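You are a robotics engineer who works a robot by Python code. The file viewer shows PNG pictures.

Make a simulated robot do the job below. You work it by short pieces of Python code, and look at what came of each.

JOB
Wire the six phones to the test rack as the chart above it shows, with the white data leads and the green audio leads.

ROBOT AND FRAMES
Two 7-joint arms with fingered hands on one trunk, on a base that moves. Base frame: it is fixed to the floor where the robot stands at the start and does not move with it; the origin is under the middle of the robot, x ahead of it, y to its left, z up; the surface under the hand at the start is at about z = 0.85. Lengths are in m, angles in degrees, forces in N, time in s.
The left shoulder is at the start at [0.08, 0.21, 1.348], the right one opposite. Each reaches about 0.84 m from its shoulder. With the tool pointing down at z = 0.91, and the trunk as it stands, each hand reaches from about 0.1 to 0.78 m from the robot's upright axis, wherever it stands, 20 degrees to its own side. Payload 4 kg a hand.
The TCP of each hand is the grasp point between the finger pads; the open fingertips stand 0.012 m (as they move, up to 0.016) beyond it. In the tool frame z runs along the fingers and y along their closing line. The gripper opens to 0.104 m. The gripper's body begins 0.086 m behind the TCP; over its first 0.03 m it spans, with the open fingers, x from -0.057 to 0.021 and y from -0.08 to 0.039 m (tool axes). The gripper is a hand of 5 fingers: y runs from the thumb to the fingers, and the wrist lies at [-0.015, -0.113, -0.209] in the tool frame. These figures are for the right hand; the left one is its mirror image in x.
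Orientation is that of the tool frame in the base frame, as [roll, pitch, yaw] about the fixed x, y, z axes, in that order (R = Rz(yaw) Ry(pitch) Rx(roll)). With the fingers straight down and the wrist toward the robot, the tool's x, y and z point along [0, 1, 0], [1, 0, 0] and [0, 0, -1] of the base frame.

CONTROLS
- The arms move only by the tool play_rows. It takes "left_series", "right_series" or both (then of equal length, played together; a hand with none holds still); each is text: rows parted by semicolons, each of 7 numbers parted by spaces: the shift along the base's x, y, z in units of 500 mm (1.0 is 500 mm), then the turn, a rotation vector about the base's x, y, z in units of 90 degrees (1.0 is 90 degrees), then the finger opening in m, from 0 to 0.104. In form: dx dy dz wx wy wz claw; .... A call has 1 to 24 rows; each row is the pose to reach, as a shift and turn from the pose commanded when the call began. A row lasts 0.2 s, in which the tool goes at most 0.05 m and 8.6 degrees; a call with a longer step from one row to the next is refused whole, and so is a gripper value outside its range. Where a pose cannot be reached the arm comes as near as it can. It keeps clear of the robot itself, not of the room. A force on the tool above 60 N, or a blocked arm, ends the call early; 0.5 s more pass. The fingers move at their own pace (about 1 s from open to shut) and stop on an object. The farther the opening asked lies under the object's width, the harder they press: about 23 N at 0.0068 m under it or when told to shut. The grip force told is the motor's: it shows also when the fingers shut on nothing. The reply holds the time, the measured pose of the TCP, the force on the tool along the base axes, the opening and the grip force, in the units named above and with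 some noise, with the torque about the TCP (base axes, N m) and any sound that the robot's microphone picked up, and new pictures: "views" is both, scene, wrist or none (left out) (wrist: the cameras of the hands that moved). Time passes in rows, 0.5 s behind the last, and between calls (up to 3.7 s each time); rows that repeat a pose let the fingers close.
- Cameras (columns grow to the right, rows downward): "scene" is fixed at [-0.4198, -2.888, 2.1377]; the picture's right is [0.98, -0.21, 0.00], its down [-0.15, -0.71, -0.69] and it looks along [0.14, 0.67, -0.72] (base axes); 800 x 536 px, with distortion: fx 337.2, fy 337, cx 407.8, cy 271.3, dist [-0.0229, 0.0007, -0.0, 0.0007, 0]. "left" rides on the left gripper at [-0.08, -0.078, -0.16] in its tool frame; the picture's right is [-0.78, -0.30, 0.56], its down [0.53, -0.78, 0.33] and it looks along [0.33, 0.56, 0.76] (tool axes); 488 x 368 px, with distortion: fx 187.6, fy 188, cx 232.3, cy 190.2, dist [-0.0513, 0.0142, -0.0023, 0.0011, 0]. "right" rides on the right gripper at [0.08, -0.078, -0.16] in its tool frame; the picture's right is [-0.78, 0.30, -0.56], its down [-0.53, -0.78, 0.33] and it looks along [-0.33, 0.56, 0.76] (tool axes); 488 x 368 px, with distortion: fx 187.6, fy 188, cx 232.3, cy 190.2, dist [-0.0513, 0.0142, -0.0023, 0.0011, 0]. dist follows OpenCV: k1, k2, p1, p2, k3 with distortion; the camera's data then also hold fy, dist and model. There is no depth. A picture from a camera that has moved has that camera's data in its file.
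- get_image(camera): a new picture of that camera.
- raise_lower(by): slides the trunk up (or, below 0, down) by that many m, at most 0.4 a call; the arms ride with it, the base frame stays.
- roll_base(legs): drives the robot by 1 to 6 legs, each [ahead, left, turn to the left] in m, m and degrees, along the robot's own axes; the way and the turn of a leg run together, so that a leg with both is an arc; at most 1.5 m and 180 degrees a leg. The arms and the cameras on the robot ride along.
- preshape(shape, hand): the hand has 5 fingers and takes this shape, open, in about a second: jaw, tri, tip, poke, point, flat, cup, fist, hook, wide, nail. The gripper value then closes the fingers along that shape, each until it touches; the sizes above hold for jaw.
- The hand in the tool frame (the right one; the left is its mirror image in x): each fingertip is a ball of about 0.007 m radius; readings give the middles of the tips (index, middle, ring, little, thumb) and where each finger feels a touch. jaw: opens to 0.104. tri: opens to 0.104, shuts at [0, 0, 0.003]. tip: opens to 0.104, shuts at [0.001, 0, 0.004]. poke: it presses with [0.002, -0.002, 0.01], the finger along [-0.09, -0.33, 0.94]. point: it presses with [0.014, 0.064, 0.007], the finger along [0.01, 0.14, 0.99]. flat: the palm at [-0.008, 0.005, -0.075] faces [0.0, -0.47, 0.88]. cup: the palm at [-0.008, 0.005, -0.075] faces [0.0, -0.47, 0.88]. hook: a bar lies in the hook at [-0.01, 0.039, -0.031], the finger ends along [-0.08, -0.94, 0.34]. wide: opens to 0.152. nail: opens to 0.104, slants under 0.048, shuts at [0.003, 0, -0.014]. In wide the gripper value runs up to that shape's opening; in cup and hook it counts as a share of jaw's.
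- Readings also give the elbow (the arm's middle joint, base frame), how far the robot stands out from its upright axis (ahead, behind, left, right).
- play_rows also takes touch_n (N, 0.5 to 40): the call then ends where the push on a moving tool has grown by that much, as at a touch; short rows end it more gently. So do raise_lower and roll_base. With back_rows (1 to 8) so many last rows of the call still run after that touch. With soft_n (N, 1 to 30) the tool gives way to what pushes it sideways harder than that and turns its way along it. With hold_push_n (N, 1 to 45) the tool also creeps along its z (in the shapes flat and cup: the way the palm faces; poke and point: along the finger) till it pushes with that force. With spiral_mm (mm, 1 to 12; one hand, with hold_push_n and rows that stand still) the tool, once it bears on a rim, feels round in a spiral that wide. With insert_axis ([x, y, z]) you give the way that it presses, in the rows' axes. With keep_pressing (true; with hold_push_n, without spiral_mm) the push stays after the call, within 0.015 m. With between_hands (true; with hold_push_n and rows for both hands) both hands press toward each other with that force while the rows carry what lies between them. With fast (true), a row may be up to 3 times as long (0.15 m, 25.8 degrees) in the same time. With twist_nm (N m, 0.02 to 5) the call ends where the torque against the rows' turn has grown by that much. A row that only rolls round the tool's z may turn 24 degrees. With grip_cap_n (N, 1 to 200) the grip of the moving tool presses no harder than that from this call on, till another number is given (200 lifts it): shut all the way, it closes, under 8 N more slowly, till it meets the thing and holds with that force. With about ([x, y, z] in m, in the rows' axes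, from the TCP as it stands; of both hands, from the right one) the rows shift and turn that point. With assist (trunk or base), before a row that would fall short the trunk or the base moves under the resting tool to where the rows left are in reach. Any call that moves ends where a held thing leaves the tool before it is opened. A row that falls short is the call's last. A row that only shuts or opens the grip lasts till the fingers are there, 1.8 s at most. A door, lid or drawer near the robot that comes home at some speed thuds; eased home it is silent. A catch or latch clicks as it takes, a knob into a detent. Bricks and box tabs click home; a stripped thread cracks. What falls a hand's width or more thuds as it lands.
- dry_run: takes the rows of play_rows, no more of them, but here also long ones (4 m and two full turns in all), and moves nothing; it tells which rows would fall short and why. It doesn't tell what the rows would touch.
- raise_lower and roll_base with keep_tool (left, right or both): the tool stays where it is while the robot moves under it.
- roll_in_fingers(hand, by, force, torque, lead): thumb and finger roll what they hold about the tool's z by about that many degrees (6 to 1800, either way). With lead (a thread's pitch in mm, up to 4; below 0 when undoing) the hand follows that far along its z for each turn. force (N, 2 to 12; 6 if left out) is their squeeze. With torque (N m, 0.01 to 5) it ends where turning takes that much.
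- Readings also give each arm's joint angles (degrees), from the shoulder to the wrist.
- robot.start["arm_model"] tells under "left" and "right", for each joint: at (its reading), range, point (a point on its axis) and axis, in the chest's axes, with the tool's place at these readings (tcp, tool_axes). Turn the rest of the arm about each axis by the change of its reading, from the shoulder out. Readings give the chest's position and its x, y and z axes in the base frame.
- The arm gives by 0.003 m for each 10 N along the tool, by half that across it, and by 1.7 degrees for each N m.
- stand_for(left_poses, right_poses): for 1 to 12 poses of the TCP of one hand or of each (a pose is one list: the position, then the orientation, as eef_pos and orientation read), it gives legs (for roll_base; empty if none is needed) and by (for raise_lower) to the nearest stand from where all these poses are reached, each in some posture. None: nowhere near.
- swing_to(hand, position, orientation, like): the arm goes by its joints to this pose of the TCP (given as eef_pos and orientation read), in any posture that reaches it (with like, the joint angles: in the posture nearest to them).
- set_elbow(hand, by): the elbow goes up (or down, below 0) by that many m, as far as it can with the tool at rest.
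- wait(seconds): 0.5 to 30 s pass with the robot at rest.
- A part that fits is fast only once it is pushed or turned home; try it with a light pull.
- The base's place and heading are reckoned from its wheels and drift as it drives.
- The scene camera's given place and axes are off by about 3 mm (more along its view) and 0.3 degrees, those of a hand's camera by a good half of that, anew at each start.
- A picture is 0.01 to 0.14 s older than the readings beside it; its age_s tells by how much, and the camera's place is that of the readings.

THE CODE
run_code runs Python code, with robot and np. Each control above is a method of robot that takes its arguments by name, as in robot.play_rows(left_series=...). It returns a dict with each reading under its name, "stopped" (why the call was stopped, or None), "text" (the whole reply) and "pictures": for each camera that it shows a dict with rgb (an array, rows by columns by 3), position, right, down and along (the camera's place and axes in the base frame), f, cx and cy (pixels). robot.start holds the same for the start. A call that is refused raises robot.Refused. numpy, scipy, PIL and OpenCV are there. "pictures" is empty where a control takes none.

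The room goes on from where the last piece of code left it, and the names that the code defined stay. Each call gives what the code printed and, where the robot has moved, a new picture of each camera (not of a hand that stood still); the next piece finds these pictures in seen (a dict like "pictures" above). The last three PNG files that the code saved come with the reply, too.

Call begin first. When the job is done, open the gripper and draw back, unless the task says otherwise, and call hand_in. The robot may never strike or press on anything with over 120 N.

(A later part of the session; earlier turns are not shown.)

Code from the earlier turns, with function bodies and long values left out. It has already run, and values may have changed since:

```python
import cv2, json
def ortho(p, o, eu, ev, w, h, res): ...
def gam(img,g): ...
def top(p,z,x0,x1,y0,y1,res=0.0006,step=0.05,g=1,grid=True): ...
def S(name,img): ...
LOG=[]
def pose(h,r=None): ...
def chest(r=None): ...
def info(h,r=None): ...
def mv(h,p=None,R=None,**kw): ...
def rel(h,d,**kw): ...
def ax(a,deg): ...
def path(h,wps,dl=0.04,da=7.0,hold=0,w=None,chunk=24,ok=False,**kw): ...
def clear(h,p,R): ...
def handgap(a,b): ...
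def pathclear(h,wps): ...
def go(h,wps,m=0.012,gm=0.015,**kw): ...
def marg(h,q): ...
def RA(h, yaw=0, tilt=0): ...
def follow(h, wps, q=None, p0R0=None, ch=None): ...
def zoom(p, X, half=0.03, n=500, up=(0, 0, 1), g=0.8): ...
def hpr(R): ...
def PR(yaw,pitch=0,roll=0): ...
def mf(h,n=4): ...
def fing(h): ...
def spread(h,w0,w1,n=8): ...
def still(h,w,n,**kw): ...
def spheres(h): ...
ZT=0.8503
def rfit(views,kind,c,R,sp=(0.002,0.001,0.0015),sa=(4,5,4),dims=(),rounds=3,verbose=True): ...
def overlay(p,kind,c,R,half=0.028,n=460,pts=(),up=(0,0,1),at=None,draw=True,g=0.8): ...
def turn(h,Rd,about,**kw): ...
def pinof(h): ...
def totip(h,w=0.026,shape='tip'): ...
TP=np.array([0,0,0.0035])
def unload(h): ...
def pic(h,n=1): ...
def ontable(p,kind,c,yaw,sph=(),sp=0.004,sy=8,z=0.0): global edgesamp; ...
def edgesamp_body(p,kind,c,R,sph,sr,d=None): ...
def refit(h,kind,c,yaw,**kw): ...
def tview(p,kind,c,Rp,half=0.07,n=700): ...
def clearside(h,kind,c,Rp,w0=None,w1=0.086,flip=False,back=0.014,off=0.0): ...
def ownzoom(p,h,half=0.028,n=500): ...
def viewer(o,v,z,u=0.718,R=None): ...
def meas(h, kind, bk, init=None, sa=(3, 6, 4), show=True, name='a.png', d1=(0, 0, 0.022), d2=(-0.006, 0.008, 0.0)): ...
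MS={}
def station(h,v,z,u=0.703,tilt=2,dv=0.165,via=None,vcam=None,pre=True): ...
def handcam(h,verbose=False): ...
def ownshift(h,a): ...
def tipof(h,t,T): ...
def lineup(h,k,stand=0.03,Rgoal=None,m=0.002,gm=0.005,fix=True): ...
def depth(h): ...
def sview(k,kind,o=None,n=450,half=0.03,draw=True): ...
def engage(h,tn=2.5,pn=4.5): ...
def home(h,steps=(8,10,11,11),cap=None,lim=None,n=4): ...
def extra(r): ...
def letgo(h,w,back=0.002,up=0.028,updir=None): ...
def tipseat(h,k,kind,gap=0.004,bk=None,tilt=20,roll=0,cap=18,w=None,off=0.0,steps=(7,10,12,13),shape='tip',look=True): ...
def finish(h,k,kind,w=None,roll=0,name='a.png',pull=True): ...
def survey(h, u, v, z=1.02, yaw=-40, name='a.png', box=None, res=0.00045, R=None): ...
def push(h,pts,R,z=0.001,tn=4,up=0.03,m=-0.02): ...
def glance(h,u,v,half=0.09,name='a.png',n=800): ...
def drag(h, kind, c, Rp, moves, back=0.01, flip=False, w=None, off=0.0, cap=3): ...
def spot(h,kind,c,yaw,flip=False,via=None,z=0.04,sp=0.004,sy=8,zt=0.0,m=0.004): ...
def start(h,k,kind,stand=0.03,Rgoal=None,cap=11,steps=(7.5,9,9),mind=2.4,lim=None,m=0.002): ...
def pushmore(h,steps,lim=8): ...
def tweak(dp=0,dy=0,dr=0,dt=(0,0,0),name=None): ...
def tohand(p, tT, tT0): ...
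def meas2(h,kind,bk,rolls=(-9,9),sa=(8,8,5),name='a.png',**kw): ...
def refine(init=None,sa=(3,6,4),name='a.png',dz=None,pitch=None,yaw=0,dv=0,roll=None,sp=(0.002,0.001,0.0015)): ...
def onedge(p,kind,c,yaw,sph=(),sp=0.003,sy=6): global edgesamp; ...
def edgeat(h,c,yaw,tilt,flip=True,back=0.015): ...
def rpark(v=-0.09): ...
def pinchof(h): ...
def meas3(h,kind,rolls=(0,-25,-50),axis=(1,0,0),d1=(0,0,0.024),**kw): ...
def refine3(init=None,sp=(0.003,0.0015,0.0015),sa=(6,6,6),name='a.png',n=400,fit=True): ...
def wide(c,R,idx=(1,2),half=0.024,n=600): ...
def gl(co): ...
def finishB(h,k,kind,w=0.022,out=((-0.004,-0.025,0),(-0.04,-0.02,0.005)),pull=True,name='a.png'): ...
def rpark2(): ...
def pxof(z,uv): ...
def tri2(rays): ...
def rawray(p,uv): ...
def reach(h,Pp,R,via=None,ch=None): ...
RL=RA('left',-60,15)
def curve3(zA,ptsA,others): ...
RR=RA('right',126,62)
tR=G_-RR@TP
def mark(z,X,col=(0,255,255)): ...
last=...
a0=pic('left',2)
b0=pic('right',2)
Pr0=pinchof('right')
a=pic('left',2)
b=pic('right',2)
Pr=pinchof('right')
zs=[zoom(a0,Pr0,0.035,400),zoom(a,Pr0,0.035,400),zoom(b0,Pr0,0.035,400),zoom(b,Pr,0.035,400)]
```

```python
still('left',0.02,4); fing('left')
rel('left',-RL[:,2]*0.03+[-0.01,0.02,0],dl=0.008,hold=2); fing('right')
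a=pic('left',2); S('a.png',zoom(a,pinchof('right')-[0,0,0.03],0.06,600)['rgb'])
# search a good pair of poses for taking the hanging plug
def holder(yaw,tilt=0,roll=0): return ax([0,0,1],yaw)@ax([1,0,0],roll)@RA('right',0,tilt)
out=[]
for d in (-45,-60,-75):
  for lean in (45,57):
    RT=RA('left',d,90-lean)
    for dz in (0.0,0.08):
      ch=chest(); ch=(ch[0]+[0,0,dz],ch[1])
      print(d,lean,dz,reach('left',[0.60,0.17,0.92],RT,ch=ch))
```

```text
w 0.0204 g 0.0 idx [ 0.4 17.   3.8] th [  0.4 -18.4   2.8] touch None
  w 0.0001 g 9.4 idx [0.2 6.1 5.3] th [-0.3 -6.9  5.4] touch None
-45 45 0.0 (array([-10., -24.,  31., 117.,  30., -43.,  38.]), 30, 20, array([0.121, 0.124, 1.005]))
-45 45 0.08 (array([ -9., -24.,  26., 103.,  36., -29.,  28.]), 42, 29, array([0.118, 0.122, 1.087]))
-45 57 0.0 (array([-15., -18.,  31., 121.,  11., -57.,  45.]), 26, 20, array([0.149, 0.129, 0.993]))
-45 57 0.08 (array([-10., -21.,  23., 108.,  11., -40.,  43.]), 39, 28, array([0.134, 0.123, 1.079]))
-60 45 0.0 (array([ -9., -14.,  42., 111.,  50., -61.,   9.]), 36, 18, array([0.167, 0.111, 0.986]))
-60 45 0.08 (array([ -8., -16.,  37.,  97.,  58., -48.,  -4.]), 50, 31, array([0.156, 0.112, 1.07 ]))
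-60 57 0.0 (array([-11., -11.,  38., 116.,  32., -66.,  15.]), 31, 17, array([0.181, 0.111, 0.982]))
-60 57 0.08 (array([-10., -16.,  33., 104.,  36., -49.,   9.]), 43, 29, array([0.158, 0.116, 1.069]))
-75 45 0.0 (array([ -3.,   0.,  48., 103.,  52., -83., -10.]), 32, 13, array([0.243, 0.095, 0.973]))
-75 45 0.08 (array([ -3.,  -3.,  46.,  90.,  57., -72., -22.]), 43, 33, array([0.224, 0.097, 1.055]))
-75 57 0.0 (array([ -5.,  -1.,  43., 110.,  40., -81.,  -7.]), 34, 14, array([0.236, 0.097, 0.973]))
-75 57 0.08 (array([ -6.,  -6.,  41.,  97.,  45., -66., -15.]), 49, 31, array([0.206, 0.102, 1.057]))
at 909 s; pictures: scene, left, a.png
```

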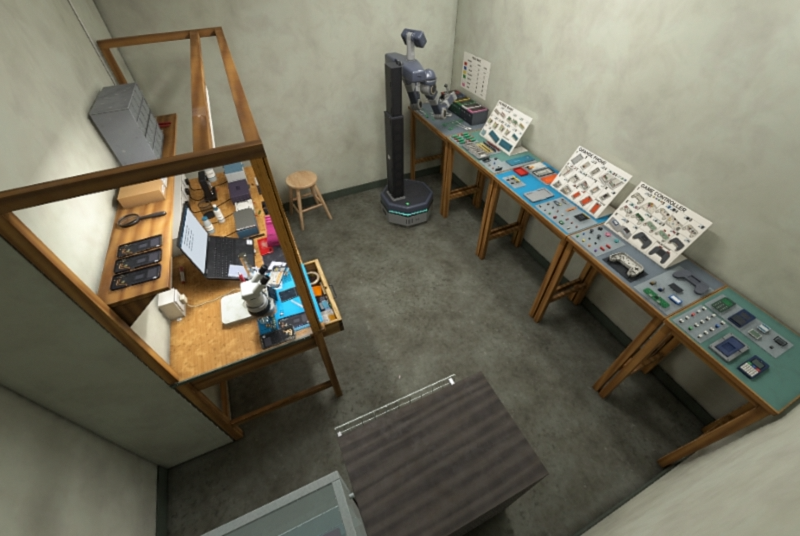

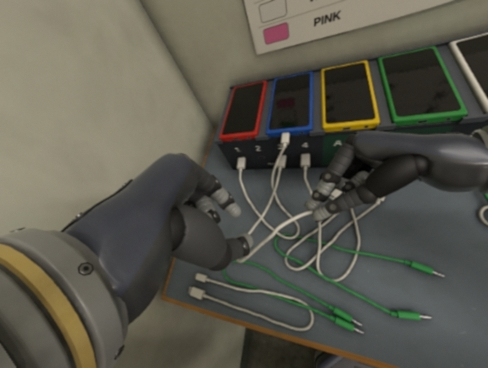

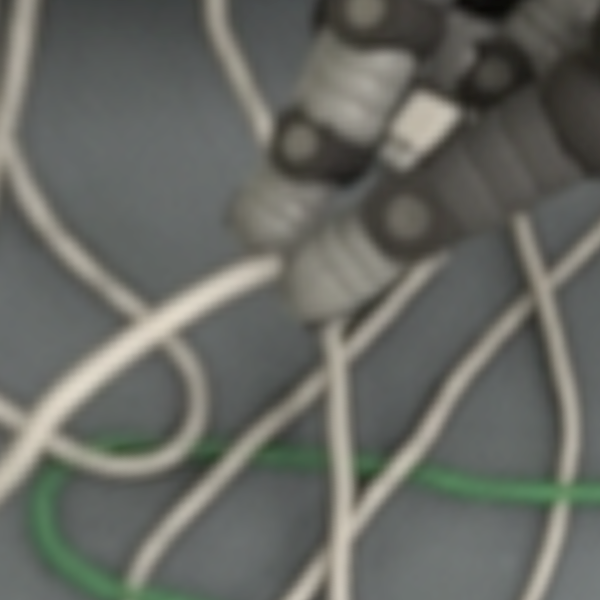

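```python
RH=RA('right',178,30); PH_=np.array([0.60,0.115,0.995])
print(reach('right',PH_,RH))
RT=RA('left',-70,50); PT=np.array([0.58,0.21,0.945])
wR=[(PH_-RH@TP,RH)]
go('right',wR,m=0.005,gm=0.01,dl=0.01,da=3,chunk=8,hold=2); info('right'); fing('right')
print(reach('left',PT,RT), pathclear('left',[(PT+[0,0.02,0.06]-RT@TP,RT),(PT-RT@TP,RT)]))
a=pic('left',2); S('a.png',zoom(a,pinchof('right')-[0,0,0.03],0.09,700)['rgb'])
```

```text
(array([-27.,  65., -28.,  32.,  71., -87., -37.]), 28, 28, array([ 0.494, -0.202,  1.131]))
right p [0.6002 0.1142 0.9999] x [-0.86  0.03  0.5 ] z [-0.5   0.02 -0.86] F [-0.3  0.5 -0.3] T [-0.03  0.03 -0.02] w 0.0001 g 8.6 
   q [-26.0, 64.5, -28.5, 34.4, 71.4, -86.7, -35.5] elb [ 0.493 -0.208  1.128] stop None
  w 0.0001 g 8.6 idx [7.6 5.4 5.1] th [ 4.5 -8.4  4.8] touch None
(array([  4.,   3.,  54., 103.,  56., -92., -10.]), 23, 9, array([0.262, 0.093, 0.973])) ((np.float64(0.07), np.int64(11), 'leftwall'), np.float64(0.074))
at 916 s; pictures: scene, right, a.png
```

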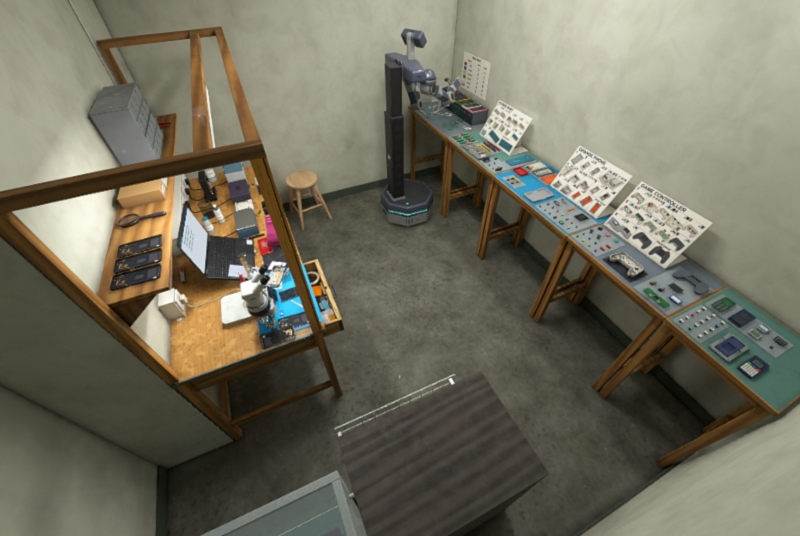

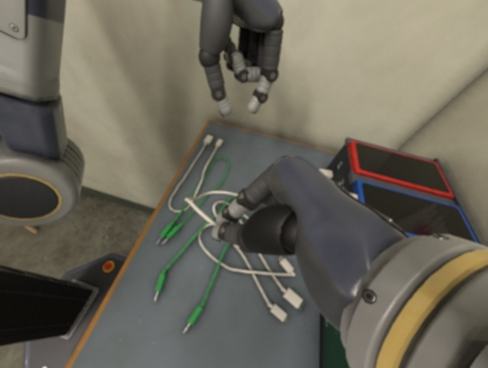

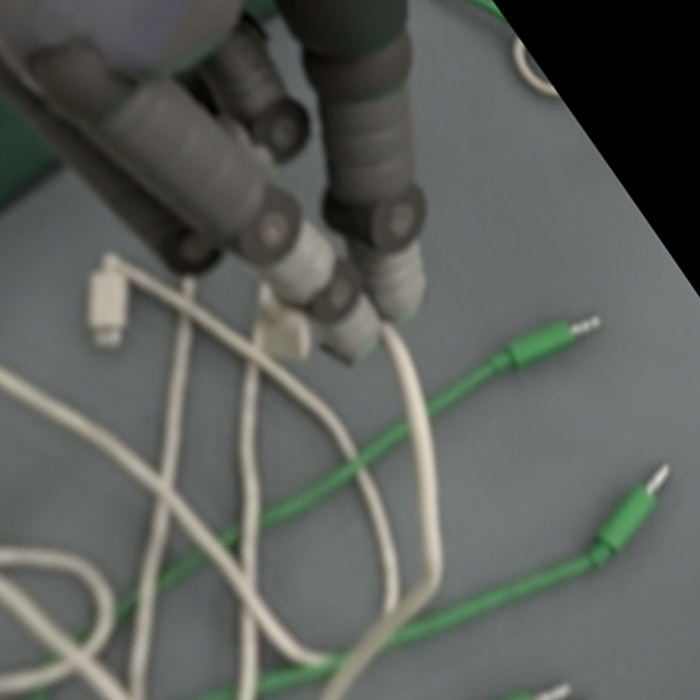

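```python
still('right',0.0,2,grip_cap_n=6.5); fing('right')
RT=RA('left',-72,62); PT=np.array([0.605,0.215,0.945])
go('left',[(PT+[0,0.02,0.07]-RT@TP,RT),(PT-RT@TP,RT)],m=0.005,gm=0.01,dl=0.015,chunk=8,hold=2); info('left')
a=pic('left',3); Xg=pinchof('right')+[0.02,0,-0.04]; za=zoom(a,Xg,0.06,700); S('a.png',za['rgb']); fing('right')
```

```text
w 0.0001 g 7.0 idx [2.9 6.9 4.6] th [ 1.8 -7.8  4.8] touch None
left p [0.605  0.2175 0.9466] x [-0.15  0.45 -0.88] z [ 0.27 -0.84 -0.47] F [ 0.6 -0.3  0.4] T [ 0.01 -0.04  0.01] w 0.0204 g 0.0 
   q [9.0, 11.4, 54.2, 90.6, 59.0, -97.4, -12.8] elb [0.305 0.1   0.978] stop None
  w 0.0001 g 6.9 idx [1.8 7.3 5.4] th [-0.3 -6.   4.5] touch None
at 921 s; pictures: scene, left, a.png
```

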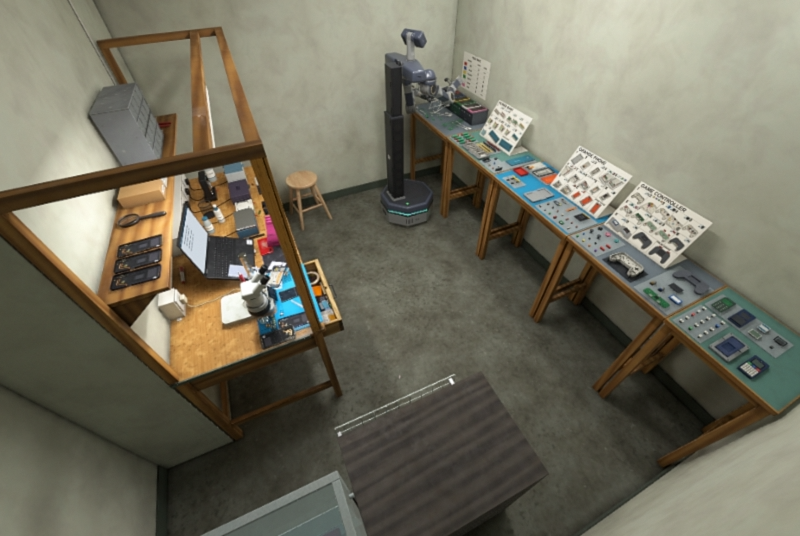

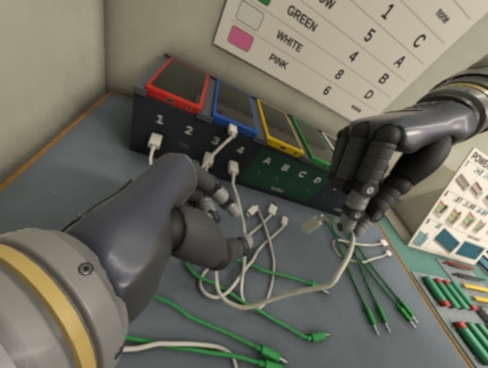

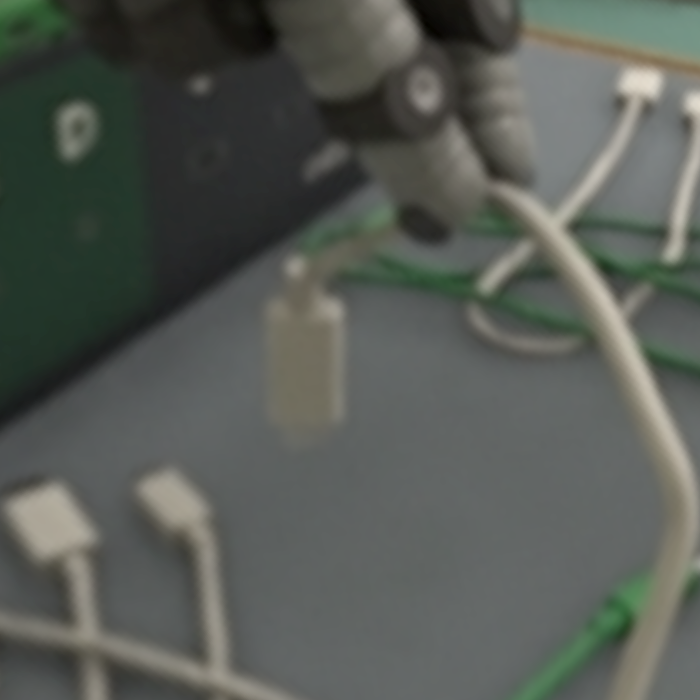

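```python
ps=[a]
for d_,PT in ((-78,[0.685,0.19,0.975]),(-42,[0.57,0.20,1.00])):
    RT=RA('left',d_,58); PT=np.array(PT)
    go('left',[(PT-RT@TP,RT)],m=0.005,gm=0.008,dl=0.015,chunk=8,hold=2); ps.append(pic('left',3))
zs=[zoom(p,Xg,0.04,500) for p in ps]; S('a.png',np.hstack([z['rgb'] for z in zs])); fing('right'); print([p['position'] for p in ps])
```

```text
w 0.0001 g 6.4 idx [1.8 7.3 5.4] th [-0.3 -6.   4.5] touch None
[array([0.5014, 0.2923, 1.0904]), array([0.588 , 0.2673, 1.1279]), array([0.4483, 0.2077, 1.1509])]
at 925 s; pictures: scene, left, a.png
```

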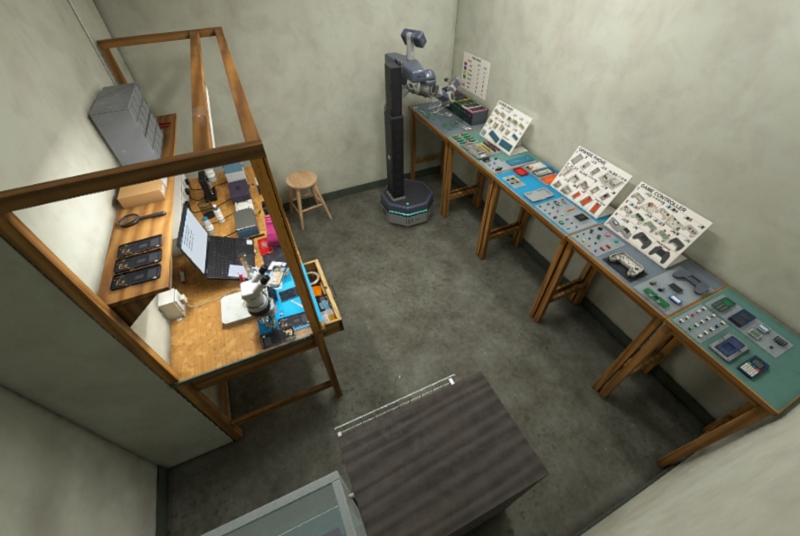

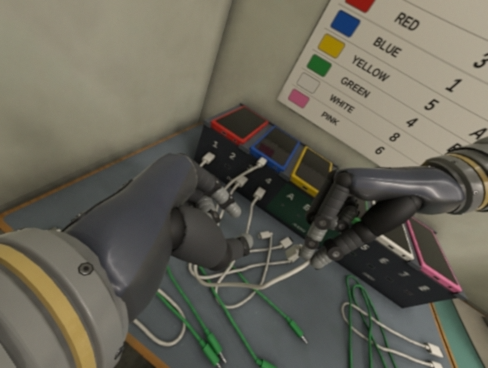

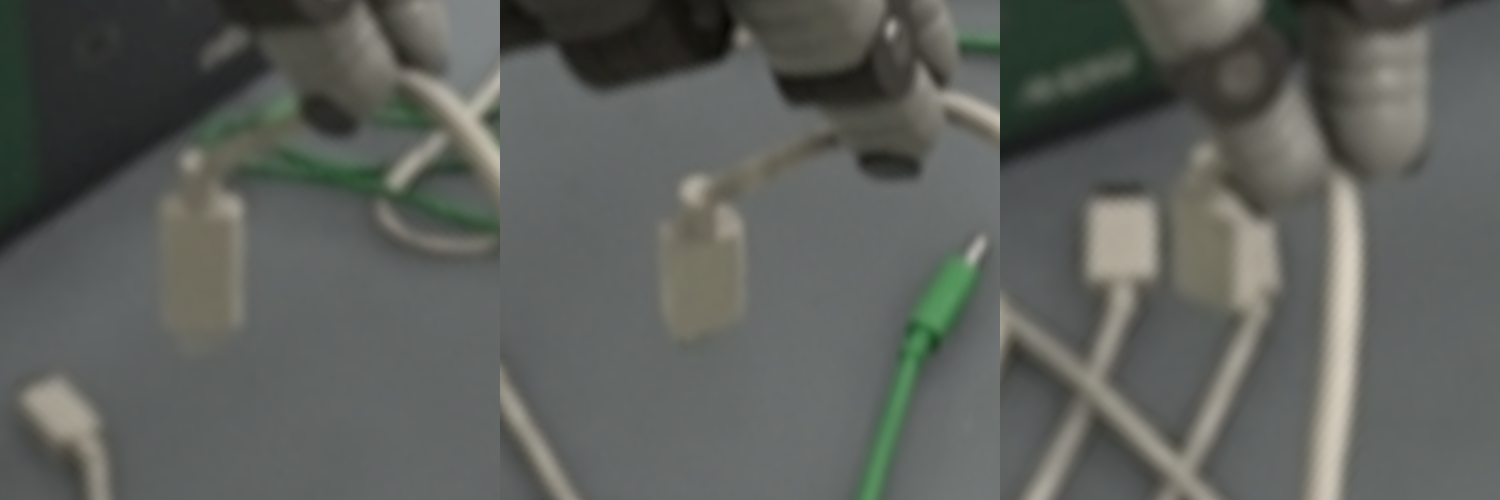

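```python
def RH_(n): return ax([0,0,1],n)@PR(0,-90)    # hanging plug: x down, flat normal (local z) along heading n
def fithang(ps,kind,X,n0,sp=0.002,sn=15,sph=(),rounds=3):
    R=RH_(n0); c=np.asarray(X,float)   # X: front face of the body
    return rfit([(p,None,None,list(sph)) for p in ps],kind,c,R,sp=(sp,sp,sp),sa=(sn,4,4),rounds=rounds)
def twist(R): return round(float(np.degrees(np.arctan2(R[1,2],R[0,2]))),1), round(float(np.degrees(np.arccos(-R[2,0]))),1)
E_,e=tri2([pxof(zs[0],(195,165)),pxof(zs[1],(197,190)),pxof(zs[2],(207,157))]); print(E_,e,pinchof('right'))
c_,R_=fithang(ps[:2],'C',E_-[0,0,0.032],-60); print(twist(R_))
S('a.png',np.hstack([overlay(p,'C',c_,R_,0.03,500) for p in ps]))
for d_ in (-90,-75,-60,-45,-30,0,30):
    print(d_,[handgap((c_+[0,0,0.015]-RA('left',d_,90-l)@TP,RA('left',d_,90-l)),pose('right')) for l in (35,45,57)])
```

```text
[0.6258 0.1176 0.9722] [0.4, 0.3, 0.2] [0.5979 0.1134 0.9966]
C tip [626.3 116.6 935.5] hpr [-41.4 -86.2  23.1] sd [0.47 0.2  0.5  2.86 1.47 0.72] noise [3.0, 3.0] {}
(-64.5, 3.8)
-90 [np.float64(0.009), np.float64(0.004), np.float64(-0.013)]
-75 [np.float64(0.008), np.float64(0.001), np.float64(-0.012)]
-60 [np.float64(0.007), np.float64(0.001), np.float64(-0.007)]
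-45 [np.float64(0.01), np.float64(0.006), np.float64(0.001)]
-30 [np.float64(0.01), np.float64(0.004), np.float64(-0.004)]
0 [np.float64(0.002), np.float64(-0.003), np.float64(-0.018)]
30 [np.float64(0.008), np.float64(-0.007), np.float64(-0.03)]
at 925 s; pictures: a.png
```

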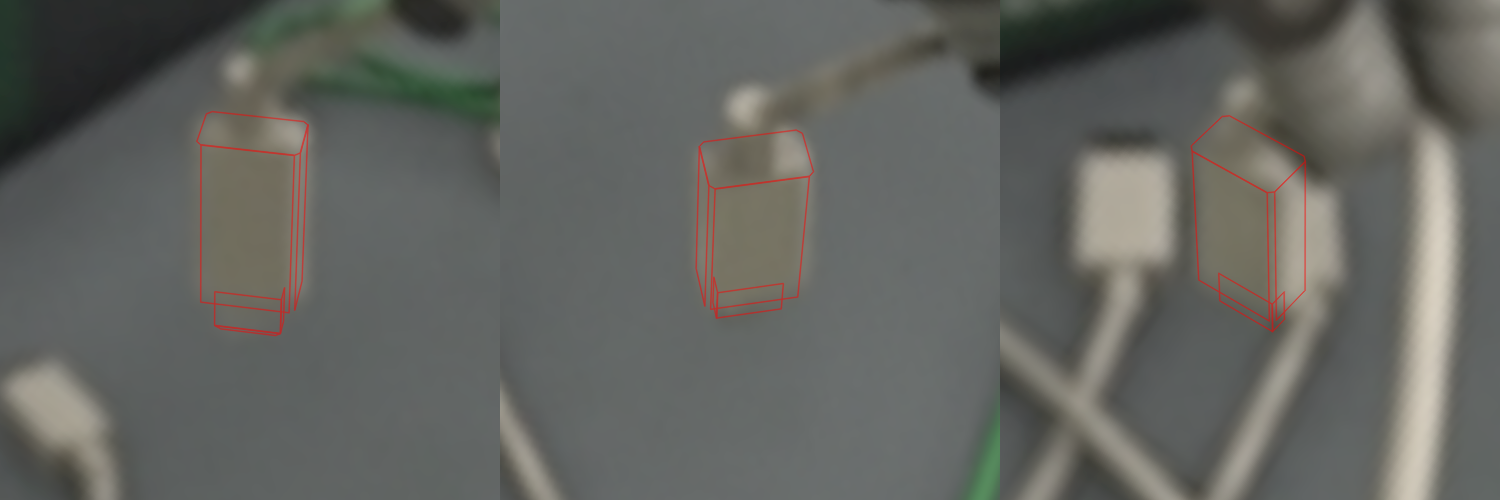

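```python
tr_,Tr_=pose('right'); ex=Tr_.T@(E_-pinchof('right')); print(ex)
def hg2(tl,Tl,tr,Tr):
    cl_,rl=spheres('left'); cr,rr=spheres('right'); A=tl+cl_@Tl.T; B=tr+cr@Tr.T
    D=np.linalg.norm(A[:,None]-B[None],axis=2)-rl[:,None]-rr[None]; i,j=np.unravel_index(D.argmin(),D.shape); return D.min(),i,j
def pairsearch(ds,lean,Pp,ex,top=8,yaws=range(60,300,15),tilts=(0,20,40,60,80),rolls=(-40,-20,0,20,40)):
    out=[]
    for d_ in ds:
        Tl=RA('left',d_,90-lean); tl=Pp-Tl@TP
        for y in yaws:
            for t_ in tilts:
                for ro in rolls:
                    Tr=ax([0,0,1],y)@ax([1,0,0],ro)@RA('right',0,t_); pr_=Pp+[0,0,0.016]-Tr@ex; tr=pr_-Tr@TP
                    g,i,j=hg2(tl,Tl,tr,Tr)
                    if g>0.012 and clear('right',tr,Tr)[0]>0.015: out.append((g,d_,y,t_,ro,tr,Tr,i,j))
    out.sort(key=lambda x:-x[0]); n=0
    for g,d_,y,t_,ro,tr,Tr,i,j in out[:120]:
        q,mm=follow('right',[(tr,Tr)])
        if q is None or marg('right',q)<8: continue
        print(round(g,3),'d',d_,'holder',y,t_,ro,(i,j),q.round(0),round(mm)); n+=1
        if n>=top: break
pairsearch([25],55,np.array([0.60,0.08,0.94]),ex)
print(); pairsearch([-45,-60,-75],55,np.array([0.60,0.08,0.94]),ex,top=14)
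```

```text
[-0.0362  0.0052  0.0073]
0.03 d 25 holder 150 80 40 (np.int64(0), np.int64(0)) [-24.  65. -20.  12.  78. -90.  14.] 7
0.026 d 25 holder 135 80 40 (np.int64(4), np.int64(3)) [-17.  48. -19.  44.  74. -82.  35.] 28
0.025 d 25 holder 135 60 40 (np.int64(2), np.int64(1)) [-21.  58. -26.  38.  67. -87.  30.] 28
0.024 d 25 holder 60 0 20 (np.int64(2), np.int64(1)) [ -39.   65.  -40.   43.   19. -101.   92.] 14
0.021 d 25 holder 120 80 40 (np.int64(4), np.int64(3)) [-14.  35. -18.  64.  66. -73.  50.] 29
0.019 d 25 holder 60 0 40 (np.int64(12), np.int64(10)) [-34.  68. -37.  35.  37. -97.  84.] 18
0.018 d 25 holder 75 0 40 (np.int64(2), np.int64(1)) [-36.  71. -39.  29.  40. -96.  69.] 19
0.018 d 25 holder 60 0 0 (np.int64(7), np.int64(5)) [ -47.   63.  -42.   44.    0. -104.   97.] 11

0.029 d -45 holder 75 80 40 (np.int64(4), np.int64(3)) [-27.  10. -15.  97.  12. -47. 109.] 31
0.029 d -60 holder 60 80 40 (np.int64(4), np.int64(3)) [-37.   8. -15.  99. -18. -49. 142.] 30
0.028 d -45 holder 90 80 40 (np.int64(0), np.int64(0)) [-18.  16. -16.  90.  37. -53.  83.] 31
0.028 d -75 holder 60 80 40 (np.int64(0), np.int64(0)) [-37.   8. -15.  99. -18. -49. 142.] 30
0.028 d -60 holder 75 80 40 (np.int64(0), np.int64(0)) [-27.  10. -15.  97.  12. -47. 109.] 31
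0.024 d -45 holder 60 80 40 (np.int64(4), np.int64(3)) [-37.   8. -15.  99. -18. -49. 142.] 30
0.024 d -45 holder 75 60 40 (np.int64(2), np.int64(1)) [-21.  25. -21.  91.  21. -69.  99.] 31
0.024 d -60 holder 60 60 40 (np.int64(2), np.int64(1)) [-29.  21. -20.  95.   3. -69. 119.] 31
0.023 d -60 holder 90 80 40 (np.int64(2), np.int64(0)) [-18.  16. -16.  90.  37. -53.  83.] 31
0.023 d -75 holder 75 80 40 (np.int64(2), np.int64(0)) [-27.  10. -15.  97.  12. -47. 109.] 31
0.023 d -45 holder 105 80 40 (np.int64(2), np.int64(0)) [-14.  25. -17.  79.  54. -63.  65.] 30
0.021 d -75 holder 135 80 0 (np.int64(2), np.int64(0)) [-16.  32. -10.  55.  88. -74.  -6.] 29
0.021 d -75 holder 135 80 -20 (np.int64(3), np.int64(1)) [-18.  30.  -5.  50. 100. -77. -33.] 30
0.02 d -45 holder 60 60 40 (np.int64(12), np.int64(10)) [-29.  21. -20.  95.   3. -69. 119.] 31
at 925 s; pictures: none, as the robot has not moved
```

```python
Mq=MS['m']; t_,T_=Mq['tT']; pv=Mq['V'][0]
ims=[]
for yy in (0.025,0.0):
    res=0.00025; o_=t_+T_@np.array([0.08,yy,-0.14])
    im=gam(ortho(pv,o_,T_[:,2],-T_[:,0],0.17,0.12,res),0.7).copy()
    f_=lambda x,z:(int((z+0.14)/res),int((0.08-x)/res))
    for x in np.arange(-0.04,0.081,0.02): cv2.putText(im,f'{x*1000:.0f}',(2,f_(x,0)[1]),0,0.4,(255,255,0))
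    for z in np.arange(-0.12,0.03,0.02): cv2.putText(im,f'{z*1000:.0f}',(f_(0,z)[0],12),0,0.4,(255,255,0))
    for lean,col in ((45,(255,0,0)),(52,(0,255,0)),(60,(0,200,255))):
        s_,c__=np.sin(np.radians(lean)),np.cos(np.radians(lean)); eu=np.array([c__,s_]); er=np.array([s_,-c__])
        pts=[np.array([0,0.0035])+eu*a_+er*b_ for a_,b_ in ((0.016,0),(0.016,0.086),(-0.007,0.086),(-0.007,0.092),(-0.016,0.092),(-0.007,0.098),(0.016,0.098))]
        cv2.polylines(im,[np.array([f_(*p_) for p_ in pts],np.int32)],False,col,1,cv2.LINE_AA)
    ims.append(im)
S('a.png',np.hstack(ims))
```

```text
at 925 s; pictures: a.png
```

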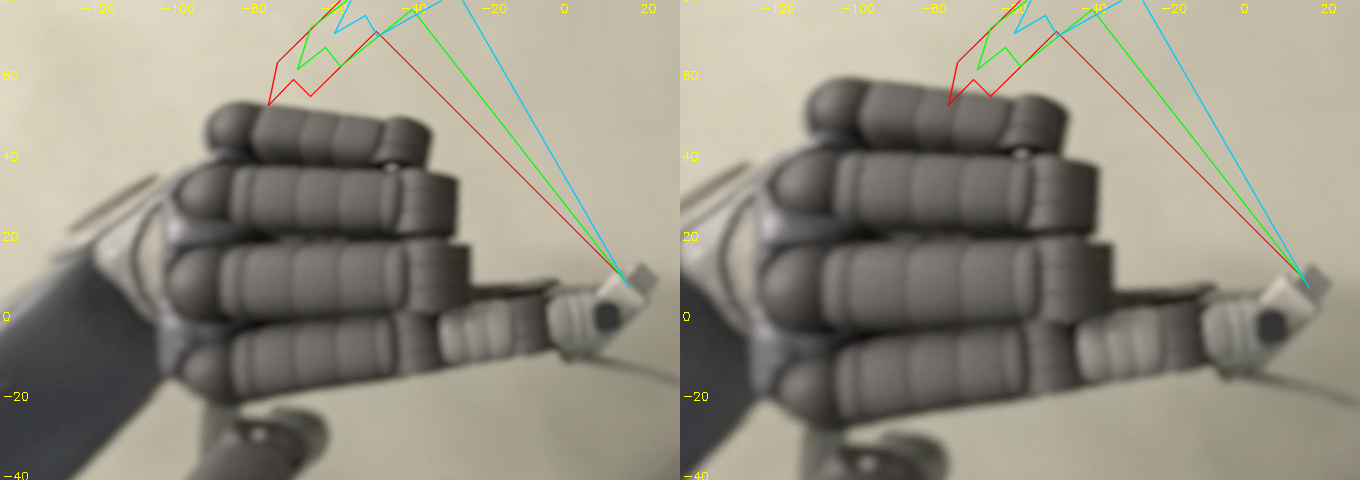

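```python
pairsearch([-45,-60,-75,-90],51,np.array([0.58,0.08,0.93]),ex,top=14,yaws=range(165,270,15),tilts=(0,15,30,45,60,75),rolls=(-45,-30,-15,0,15))
RD_=RA('right',195,10)
for Pp in ([0.66,0.0,0.93],[0.66,0.0,0.90],[0.62,-0.02,0.872]): print(reach('right',Pp,RD_),clear('right',np.array(Pp)-RD_@TP,RD_))
S('a.png',top(ps[0],ZT+0.005,0.48,0.78,-0.2,0.25,0.0006,0.02,g=0.8,grid=False))
```

```text
0.022 d -90 holder 240 0 -15 (np.int64(1), np.int64(0)) [ -23.   61.  -32.   32.   78. -106. -104.] 9
0.019 d -90 holder 180 45 -30 (np.int64(3), np.int64(0)) [-19.  49. -16.  33.  90. -96. -62.] 19
0.019 d -90 holder 225 15 -15 (np.int64(3), np.int64(0)) [ -26.   65.  -30.   24.   78. -105.  -89.] 10
0.018 d -90 holder 225 0 -30 (np.int64(3), np.int64(0)) [ -18.   51.  -25.   39.   85. -101.  -97.] 14
0.018 d -90 holder 165 60 -15 (np.int64(4), np.int64(0)) [-19.  47. -16.  37.  88. -91. -38.] 24
0.018 d -90 holder 165 45 -45 (np.int64(3), np.int64(0)) [-16.  32. -12.  50.  98. -86. -69.] 29
0.018 d -60 holder 165 60 -15 (np.int64(4), np.int64(0)) [-19.  47. -16.  37.  88. -91. -38.] 24
0.017 d -75 holder 165 60 -15 (np.int64(4), np.int64(0)) [-19.  47. -16.  37.  88. -91. -38.] 24
0.016 d -90 holder 210 30 -15 (np.int64(3), np.int64(0)) [ -29.   70.  -27.   10.   80. -105.  -79.] 8
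0.016 d -90 holder 195 30 -30 (np.int64(3), np.int64(0)) [-19.  51. -20.  36.  87. -98. -71.] 17
0.016 d -75 holder 180 45 -30 (np.int64(4), np.int64(0)) [-19.  49. -16.  33.  90. -96. -62.] 19
0.016 d -90 holder 165 45 -30 (np.int64(4), np.int64(0)) [-14.  34. -16.  57.  88. -83. -50.] 30
0.016 d -90 holder 210 15 -30 (np.int64(3), np.int64(0)) [-18.  51. -23.  38.  85. -99. -83.] 16
0.016 d -75 holder 240 0 -15 (np.int64(3), np.int64(0)) [ -23.   61.  -32.   32.   78. -106. -104.] 9
(array([-13.,  59., -34.,  40.,  66., -89., -67.]), 26, 26, array([ 0.495, -0.269,  1.102])) (np.float64(0.046), np.int64(5), 'rack')
(array([-14.,  57., -34.,  36.,  66., -86., -71.]), 29, 28, array([ 0.491, -0.266,  1.096])) (np.float64(0.034), np.int64(9), 'rack')
(array([ -8.,  47., -36.,  51.,  63., -87., -68.]), 28, 27, array([ 0.458, -0.294,  1.055])) (np.float64(0.013), np.int64(0), 'table')
at 925 s; pictures: a.png
```

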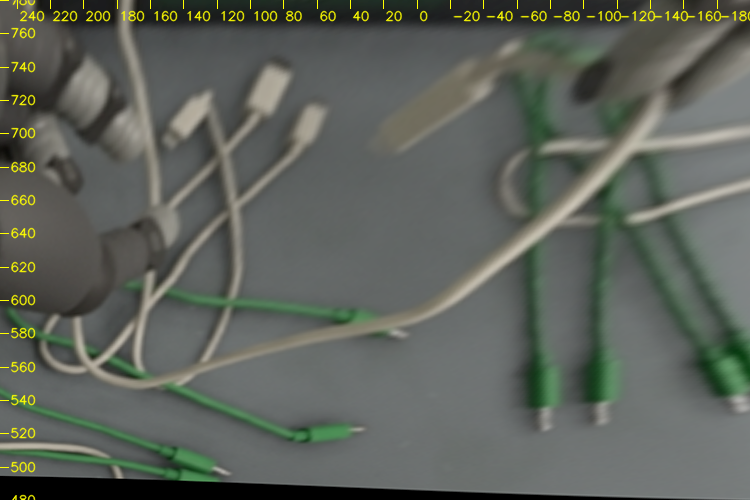

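```python
RD_=RA('right',200,18); Eg=np.array([0.70,0.02,ZT+0.038+0.012]); Pp=Eg-RD_@ex
print(Pp,reach('right',Pp,RD_),clear('right',Pp-RD_@TP-[0,0,0.012],RD_))
go('right',[(Pp+[-0.01,0,0.05]-RD_@TP,RD_),(Pp-RD_@TP,RD_)],m=0.005,gm=0.008,dl=0.01,da=3,chunk=8,hold=2); fing('right')
ps=[]
for d_,PT in ((-50,[0.63,0.14,0.94]),(-80,[0.70,0.11,0.94])):
    RT=RA('left',d_,55); PT=np.array(PT)
    go('left',[(PT-RT@TP,RT)],m=0.005,gm=0.008,dl=0.015,chunk=8,hold=2); ps.append(pic('left',3))
zs=[zoom(p,Eg-[0,0,0.015],0.04,500) for p in ps]; S('a.png',np.hstack([z['rgb'] for z in zs]))
```

```text
[0.6716 0.0041 0.9184] None (np.float64(0.015), np.int64(9), 'rack')
Traceback (most recent call last):
  File "code147", line 4, in <module>
    go('right',[(Pp+[-0.01,0,0.05]-RD_@TP,RD_),(Pp-RD_@TP,RD_)],m=0.005,gm=0.008,dl=0.01,da=3,chunk=8,hold=2); fing('right')
    ~~^^^^^^^^^^^^^^^^^^^^^^^^^^^^^^^^^^^^^^^^^^^^^^^^^^^^^^^^^^^^^^^^^^^^^^^^^^^^^^^^^^^^^^^^^^^^^^^^^^^^^^^
  File "code10", line 36, in go
    if 'every row is in reach' not in t: raise Abort(t)
                                         ^^^^^^^^^^^^^^
Abort: right hand would fall short: row 3 (row 3: joint 4 at its end (1 is at the shoulder); short by 0.008 m and 0.0 degrees; the last pose is in reach with the trunk moved by -0.05 m; with assist the robot looks for a place from which the rows are in reach)
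right fingertips at the last pose, as now bent (base frame): [[0.65, 0.155, 0.918], [0.68, 0.163, 0.975], [0.696, 0.169, 0.976], [0.707, 0.176, 0.977], [0.659, 0.143, 0.917]]
at 925 s; pictures: scene
```

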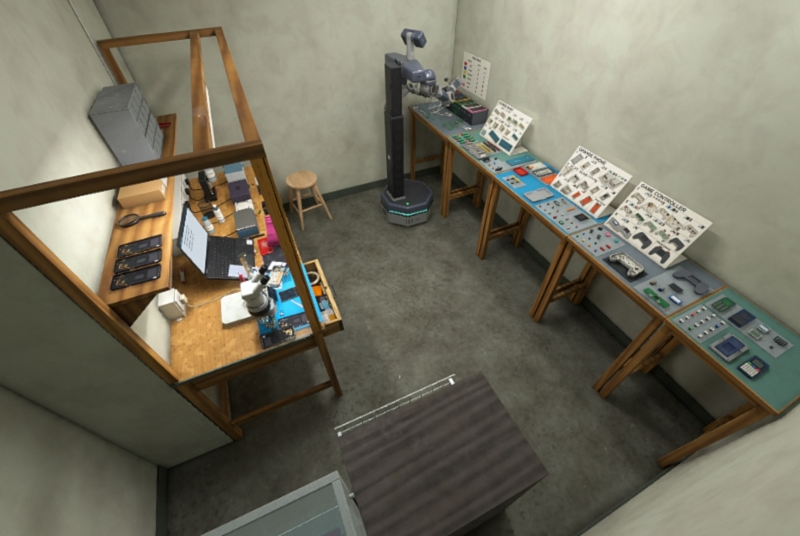

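```python
RD_=RA('right',195,8); Eg=np.array([0.69,0.015,ZT+0.038+0.012]); Pp=Eg-RD_@ex
print(Pp,reach('right',Pp,RD_),clear('right',Pp-RD_@TP-[0,0,0.012],RD_))
go('right',[(Pp+[-0.01,0,0.05]-RD_@TP,RD_),(Pp-RD_@TP,RD_)],m=0.005,gm=0.008,dl=0.01,da=3,chunk=8,hold=2); fing('right')
ps=[]
for d_,PT in ((-50,[0.63,0.14,0.94]),(-80,[0.70,0.11,0.94])):
    RT=RA('left',d_,55); PT=np.array(PT)
    go('left',[(PT-RT@TP,RT)],m=0.005,gm=0.008,dl=0.015,chunk=8,hold=2); ps.append(pic('left',3))
zs=[zoom(p,Eg-[0,0,0.015],0.04,500) for p in ps]; S('a.png',np.hstack([z['rgb'] for z in zs]))
```

```text
[0.6577 0.0009 0.9126] (array([-12.,  56., -35.,  42.,  65., -87., -68.]), 28, 28, array([ 0.488, -0.273,  1.09 ])) (np.float64(0.04), np.int64(9), 'rack')
  w 0.0001 g 7.0 idx [0.6 8.1 5.3] th [-0.3 -6.   4.5] touch None
at 935 s; pictures: scene, right, left, a.png
```

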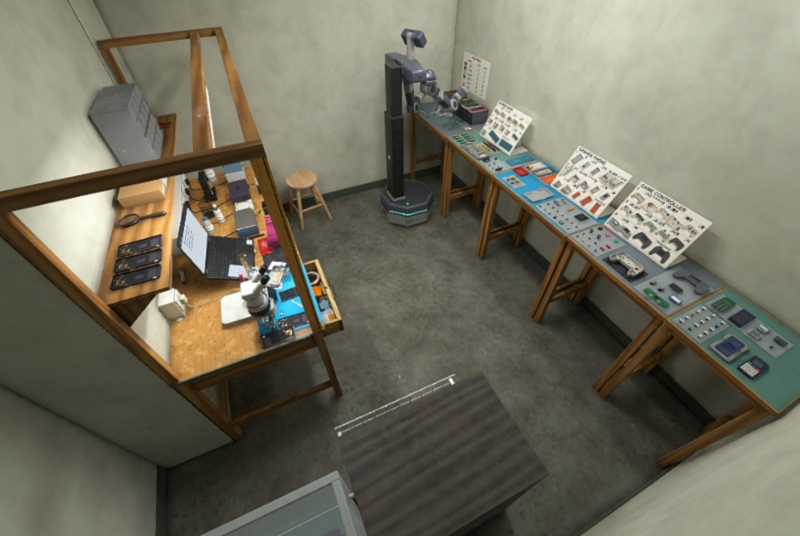

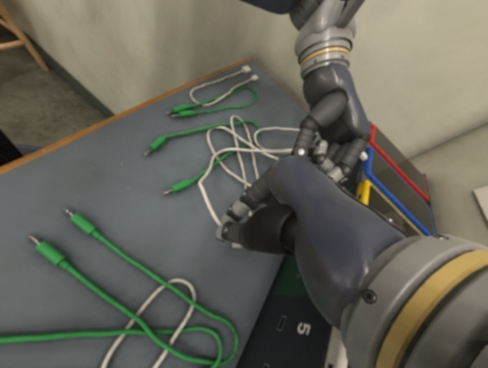

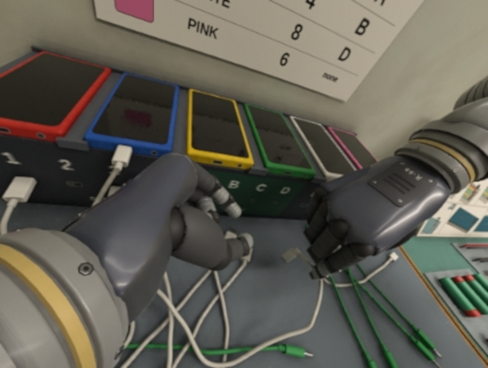

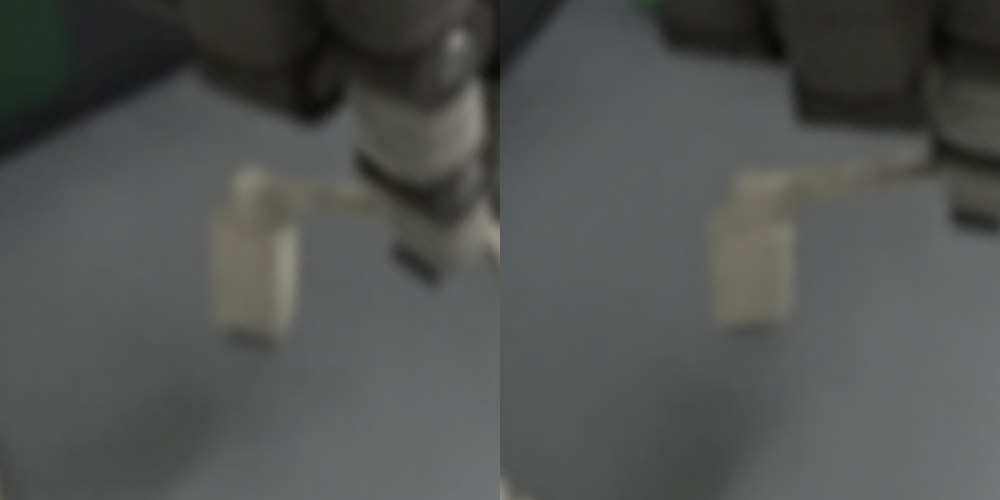

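```python
E_,e=tri2([pxof(zs[0],(250,182)),pxof(zs[1],(250,185))]); print(E_,e)
c_,R_=fithang(ps,'C',E_-[0,0,0.032],-64); n_,tl_=twist(R_); print(n_,tl_)
ims=[overlay(p,'C',c_,R_,0.03,400) for p in ps]
tipz=(c_+R_[:,0]*0.0063)[2]-ZT; print('tip height',tipz)
e_=PR(n_-90)[:,0]; t0,T0=pose('right'); print(e_)
Lp=0.0385; wps=[(t0+[0,0,-tipz+0.002],T0)]
for th in (12,24,36,48): wps.append((t0+[0,0,-tipz-0.0015]+e_*Lp*np.sin(np.radians(th))+[0,0,-Lp*(1-np.cos(np.radians(th)))],T0))
path('right',wps,dl=0.004,hold=2); a=pic('left',2); ims.append(zoom(a,c_+e_*0.015-[0,0,0.01],0.04,400)['rgb'])
S('a.png',np.hstack(ims))
```

```text
[0.6902 0.0147 0.8998] [0.2, 0.2]
C tip [690.8  14.  862.3] hpr [ 94.3 -89.3 149.1] sd [0.68 0.27 0.59 3.2  1.78 0.9 ] noise [3.0, 3.0] {}
-54.8 0.7
tip height 0.012043956943160516
[-0.8171 -0.5764 -0.    ]
at 938 s; pictures: scene, right, a.png
```

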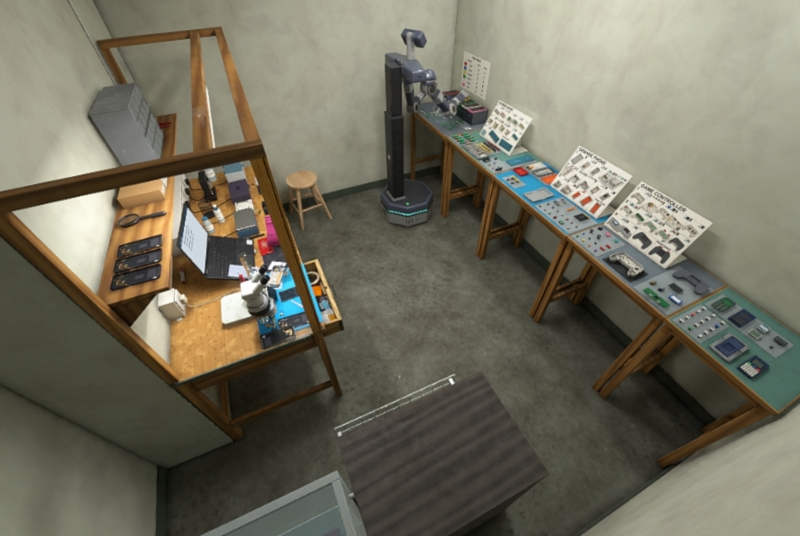

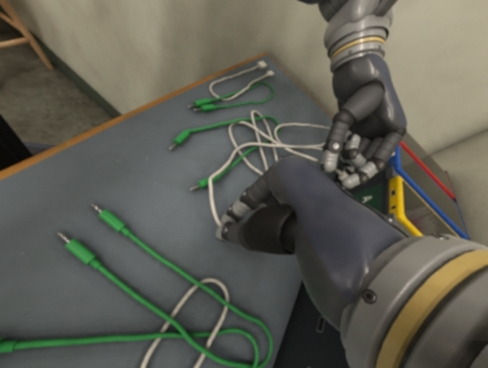

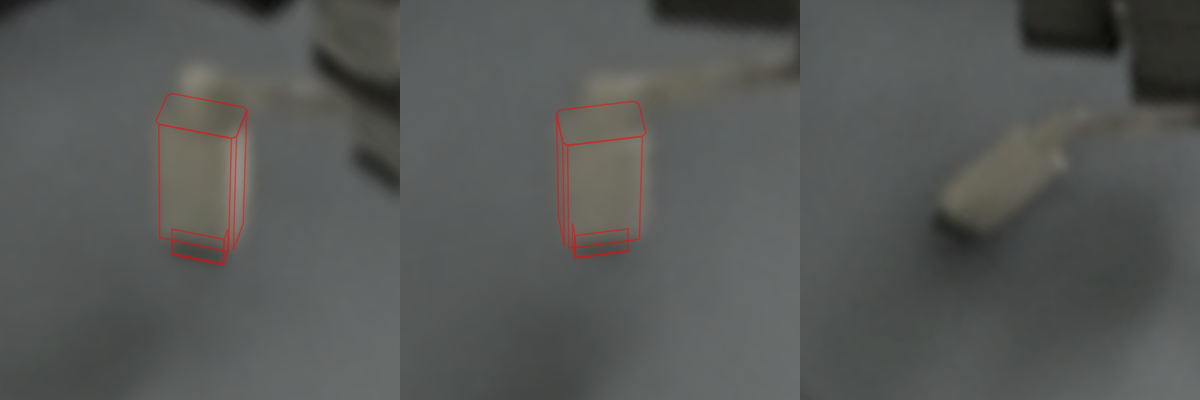

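```python
wps=[]
for th in (58,68,76,83): wps.append((t0+[0,0,-tipz-0.0015]+e_*(Lp*np.sin(np.radians(th))+0.001)+[0,0,-Lp*(1-np.cos(np.radians(th)))],T0))
path('right',wps,dl=0.003,hold=2); print(pinchof('right'))
a=pic('left',3); cg=c_+e_*0.007; cg[2]=ZT+0.006
c_,R_=onedge(a,'C',cg,n_+90); 
S('a.png',np.hstack([overlay(a,'C',c_,R_,0.035,500,draw=d) for d in (False,True)]))
```

```text
[ 0.6249 -0.0203  0.8677]
C front [681.7   7.9 856.3] ypr [34.8  0.1 90.1] n [40] rms [0.12] sd [1.1 0.6 0.6 1.4 2.2 1.4]
at 941 s; pictures: scene, right, a.png
```

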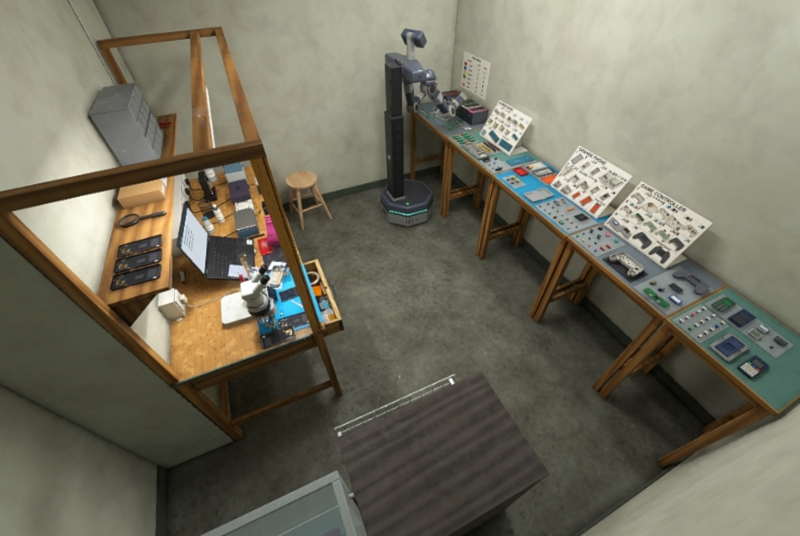

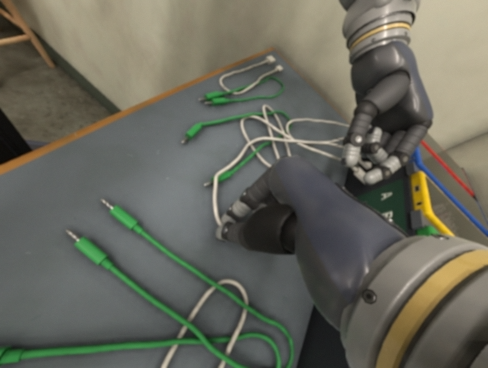

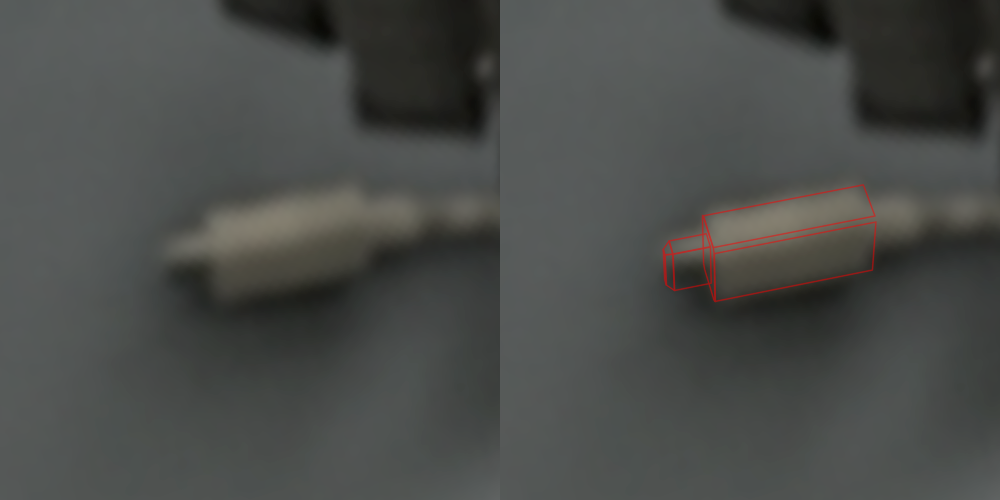

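```python
rel('right',PR(200)[:,0]*0.0015+[0,0,-0.007],dl=0.002,hold=1)
spread('right',0.0,0.012,4); still('right',0.016,2); fing('right')
rel('right',[0,0,0.05],dl=0.008,hold=1)
a=pic('left',3); c_,R_=onedge(a,'C',c_,hpr(R_)[0],sp=0.005,sy=12)
S('a.png',np.hstack([overlay(a,'C',c_,R_,0.05,500,draw=d) for d in (False,True)]))
```

```text
w 0.0165 g 0.2 idx [-0.7 14.9  3.7] th [  0.1 -16.    3.2] touch None
C front [668.3 -12.6 856.4] ypr [43.3  0.3 89.7] n [26] rms [0.1] sd [0.8 0.6 0.9 1.5 2.4 1.4]
at 947 s; pictures: scene, right, a.png
```

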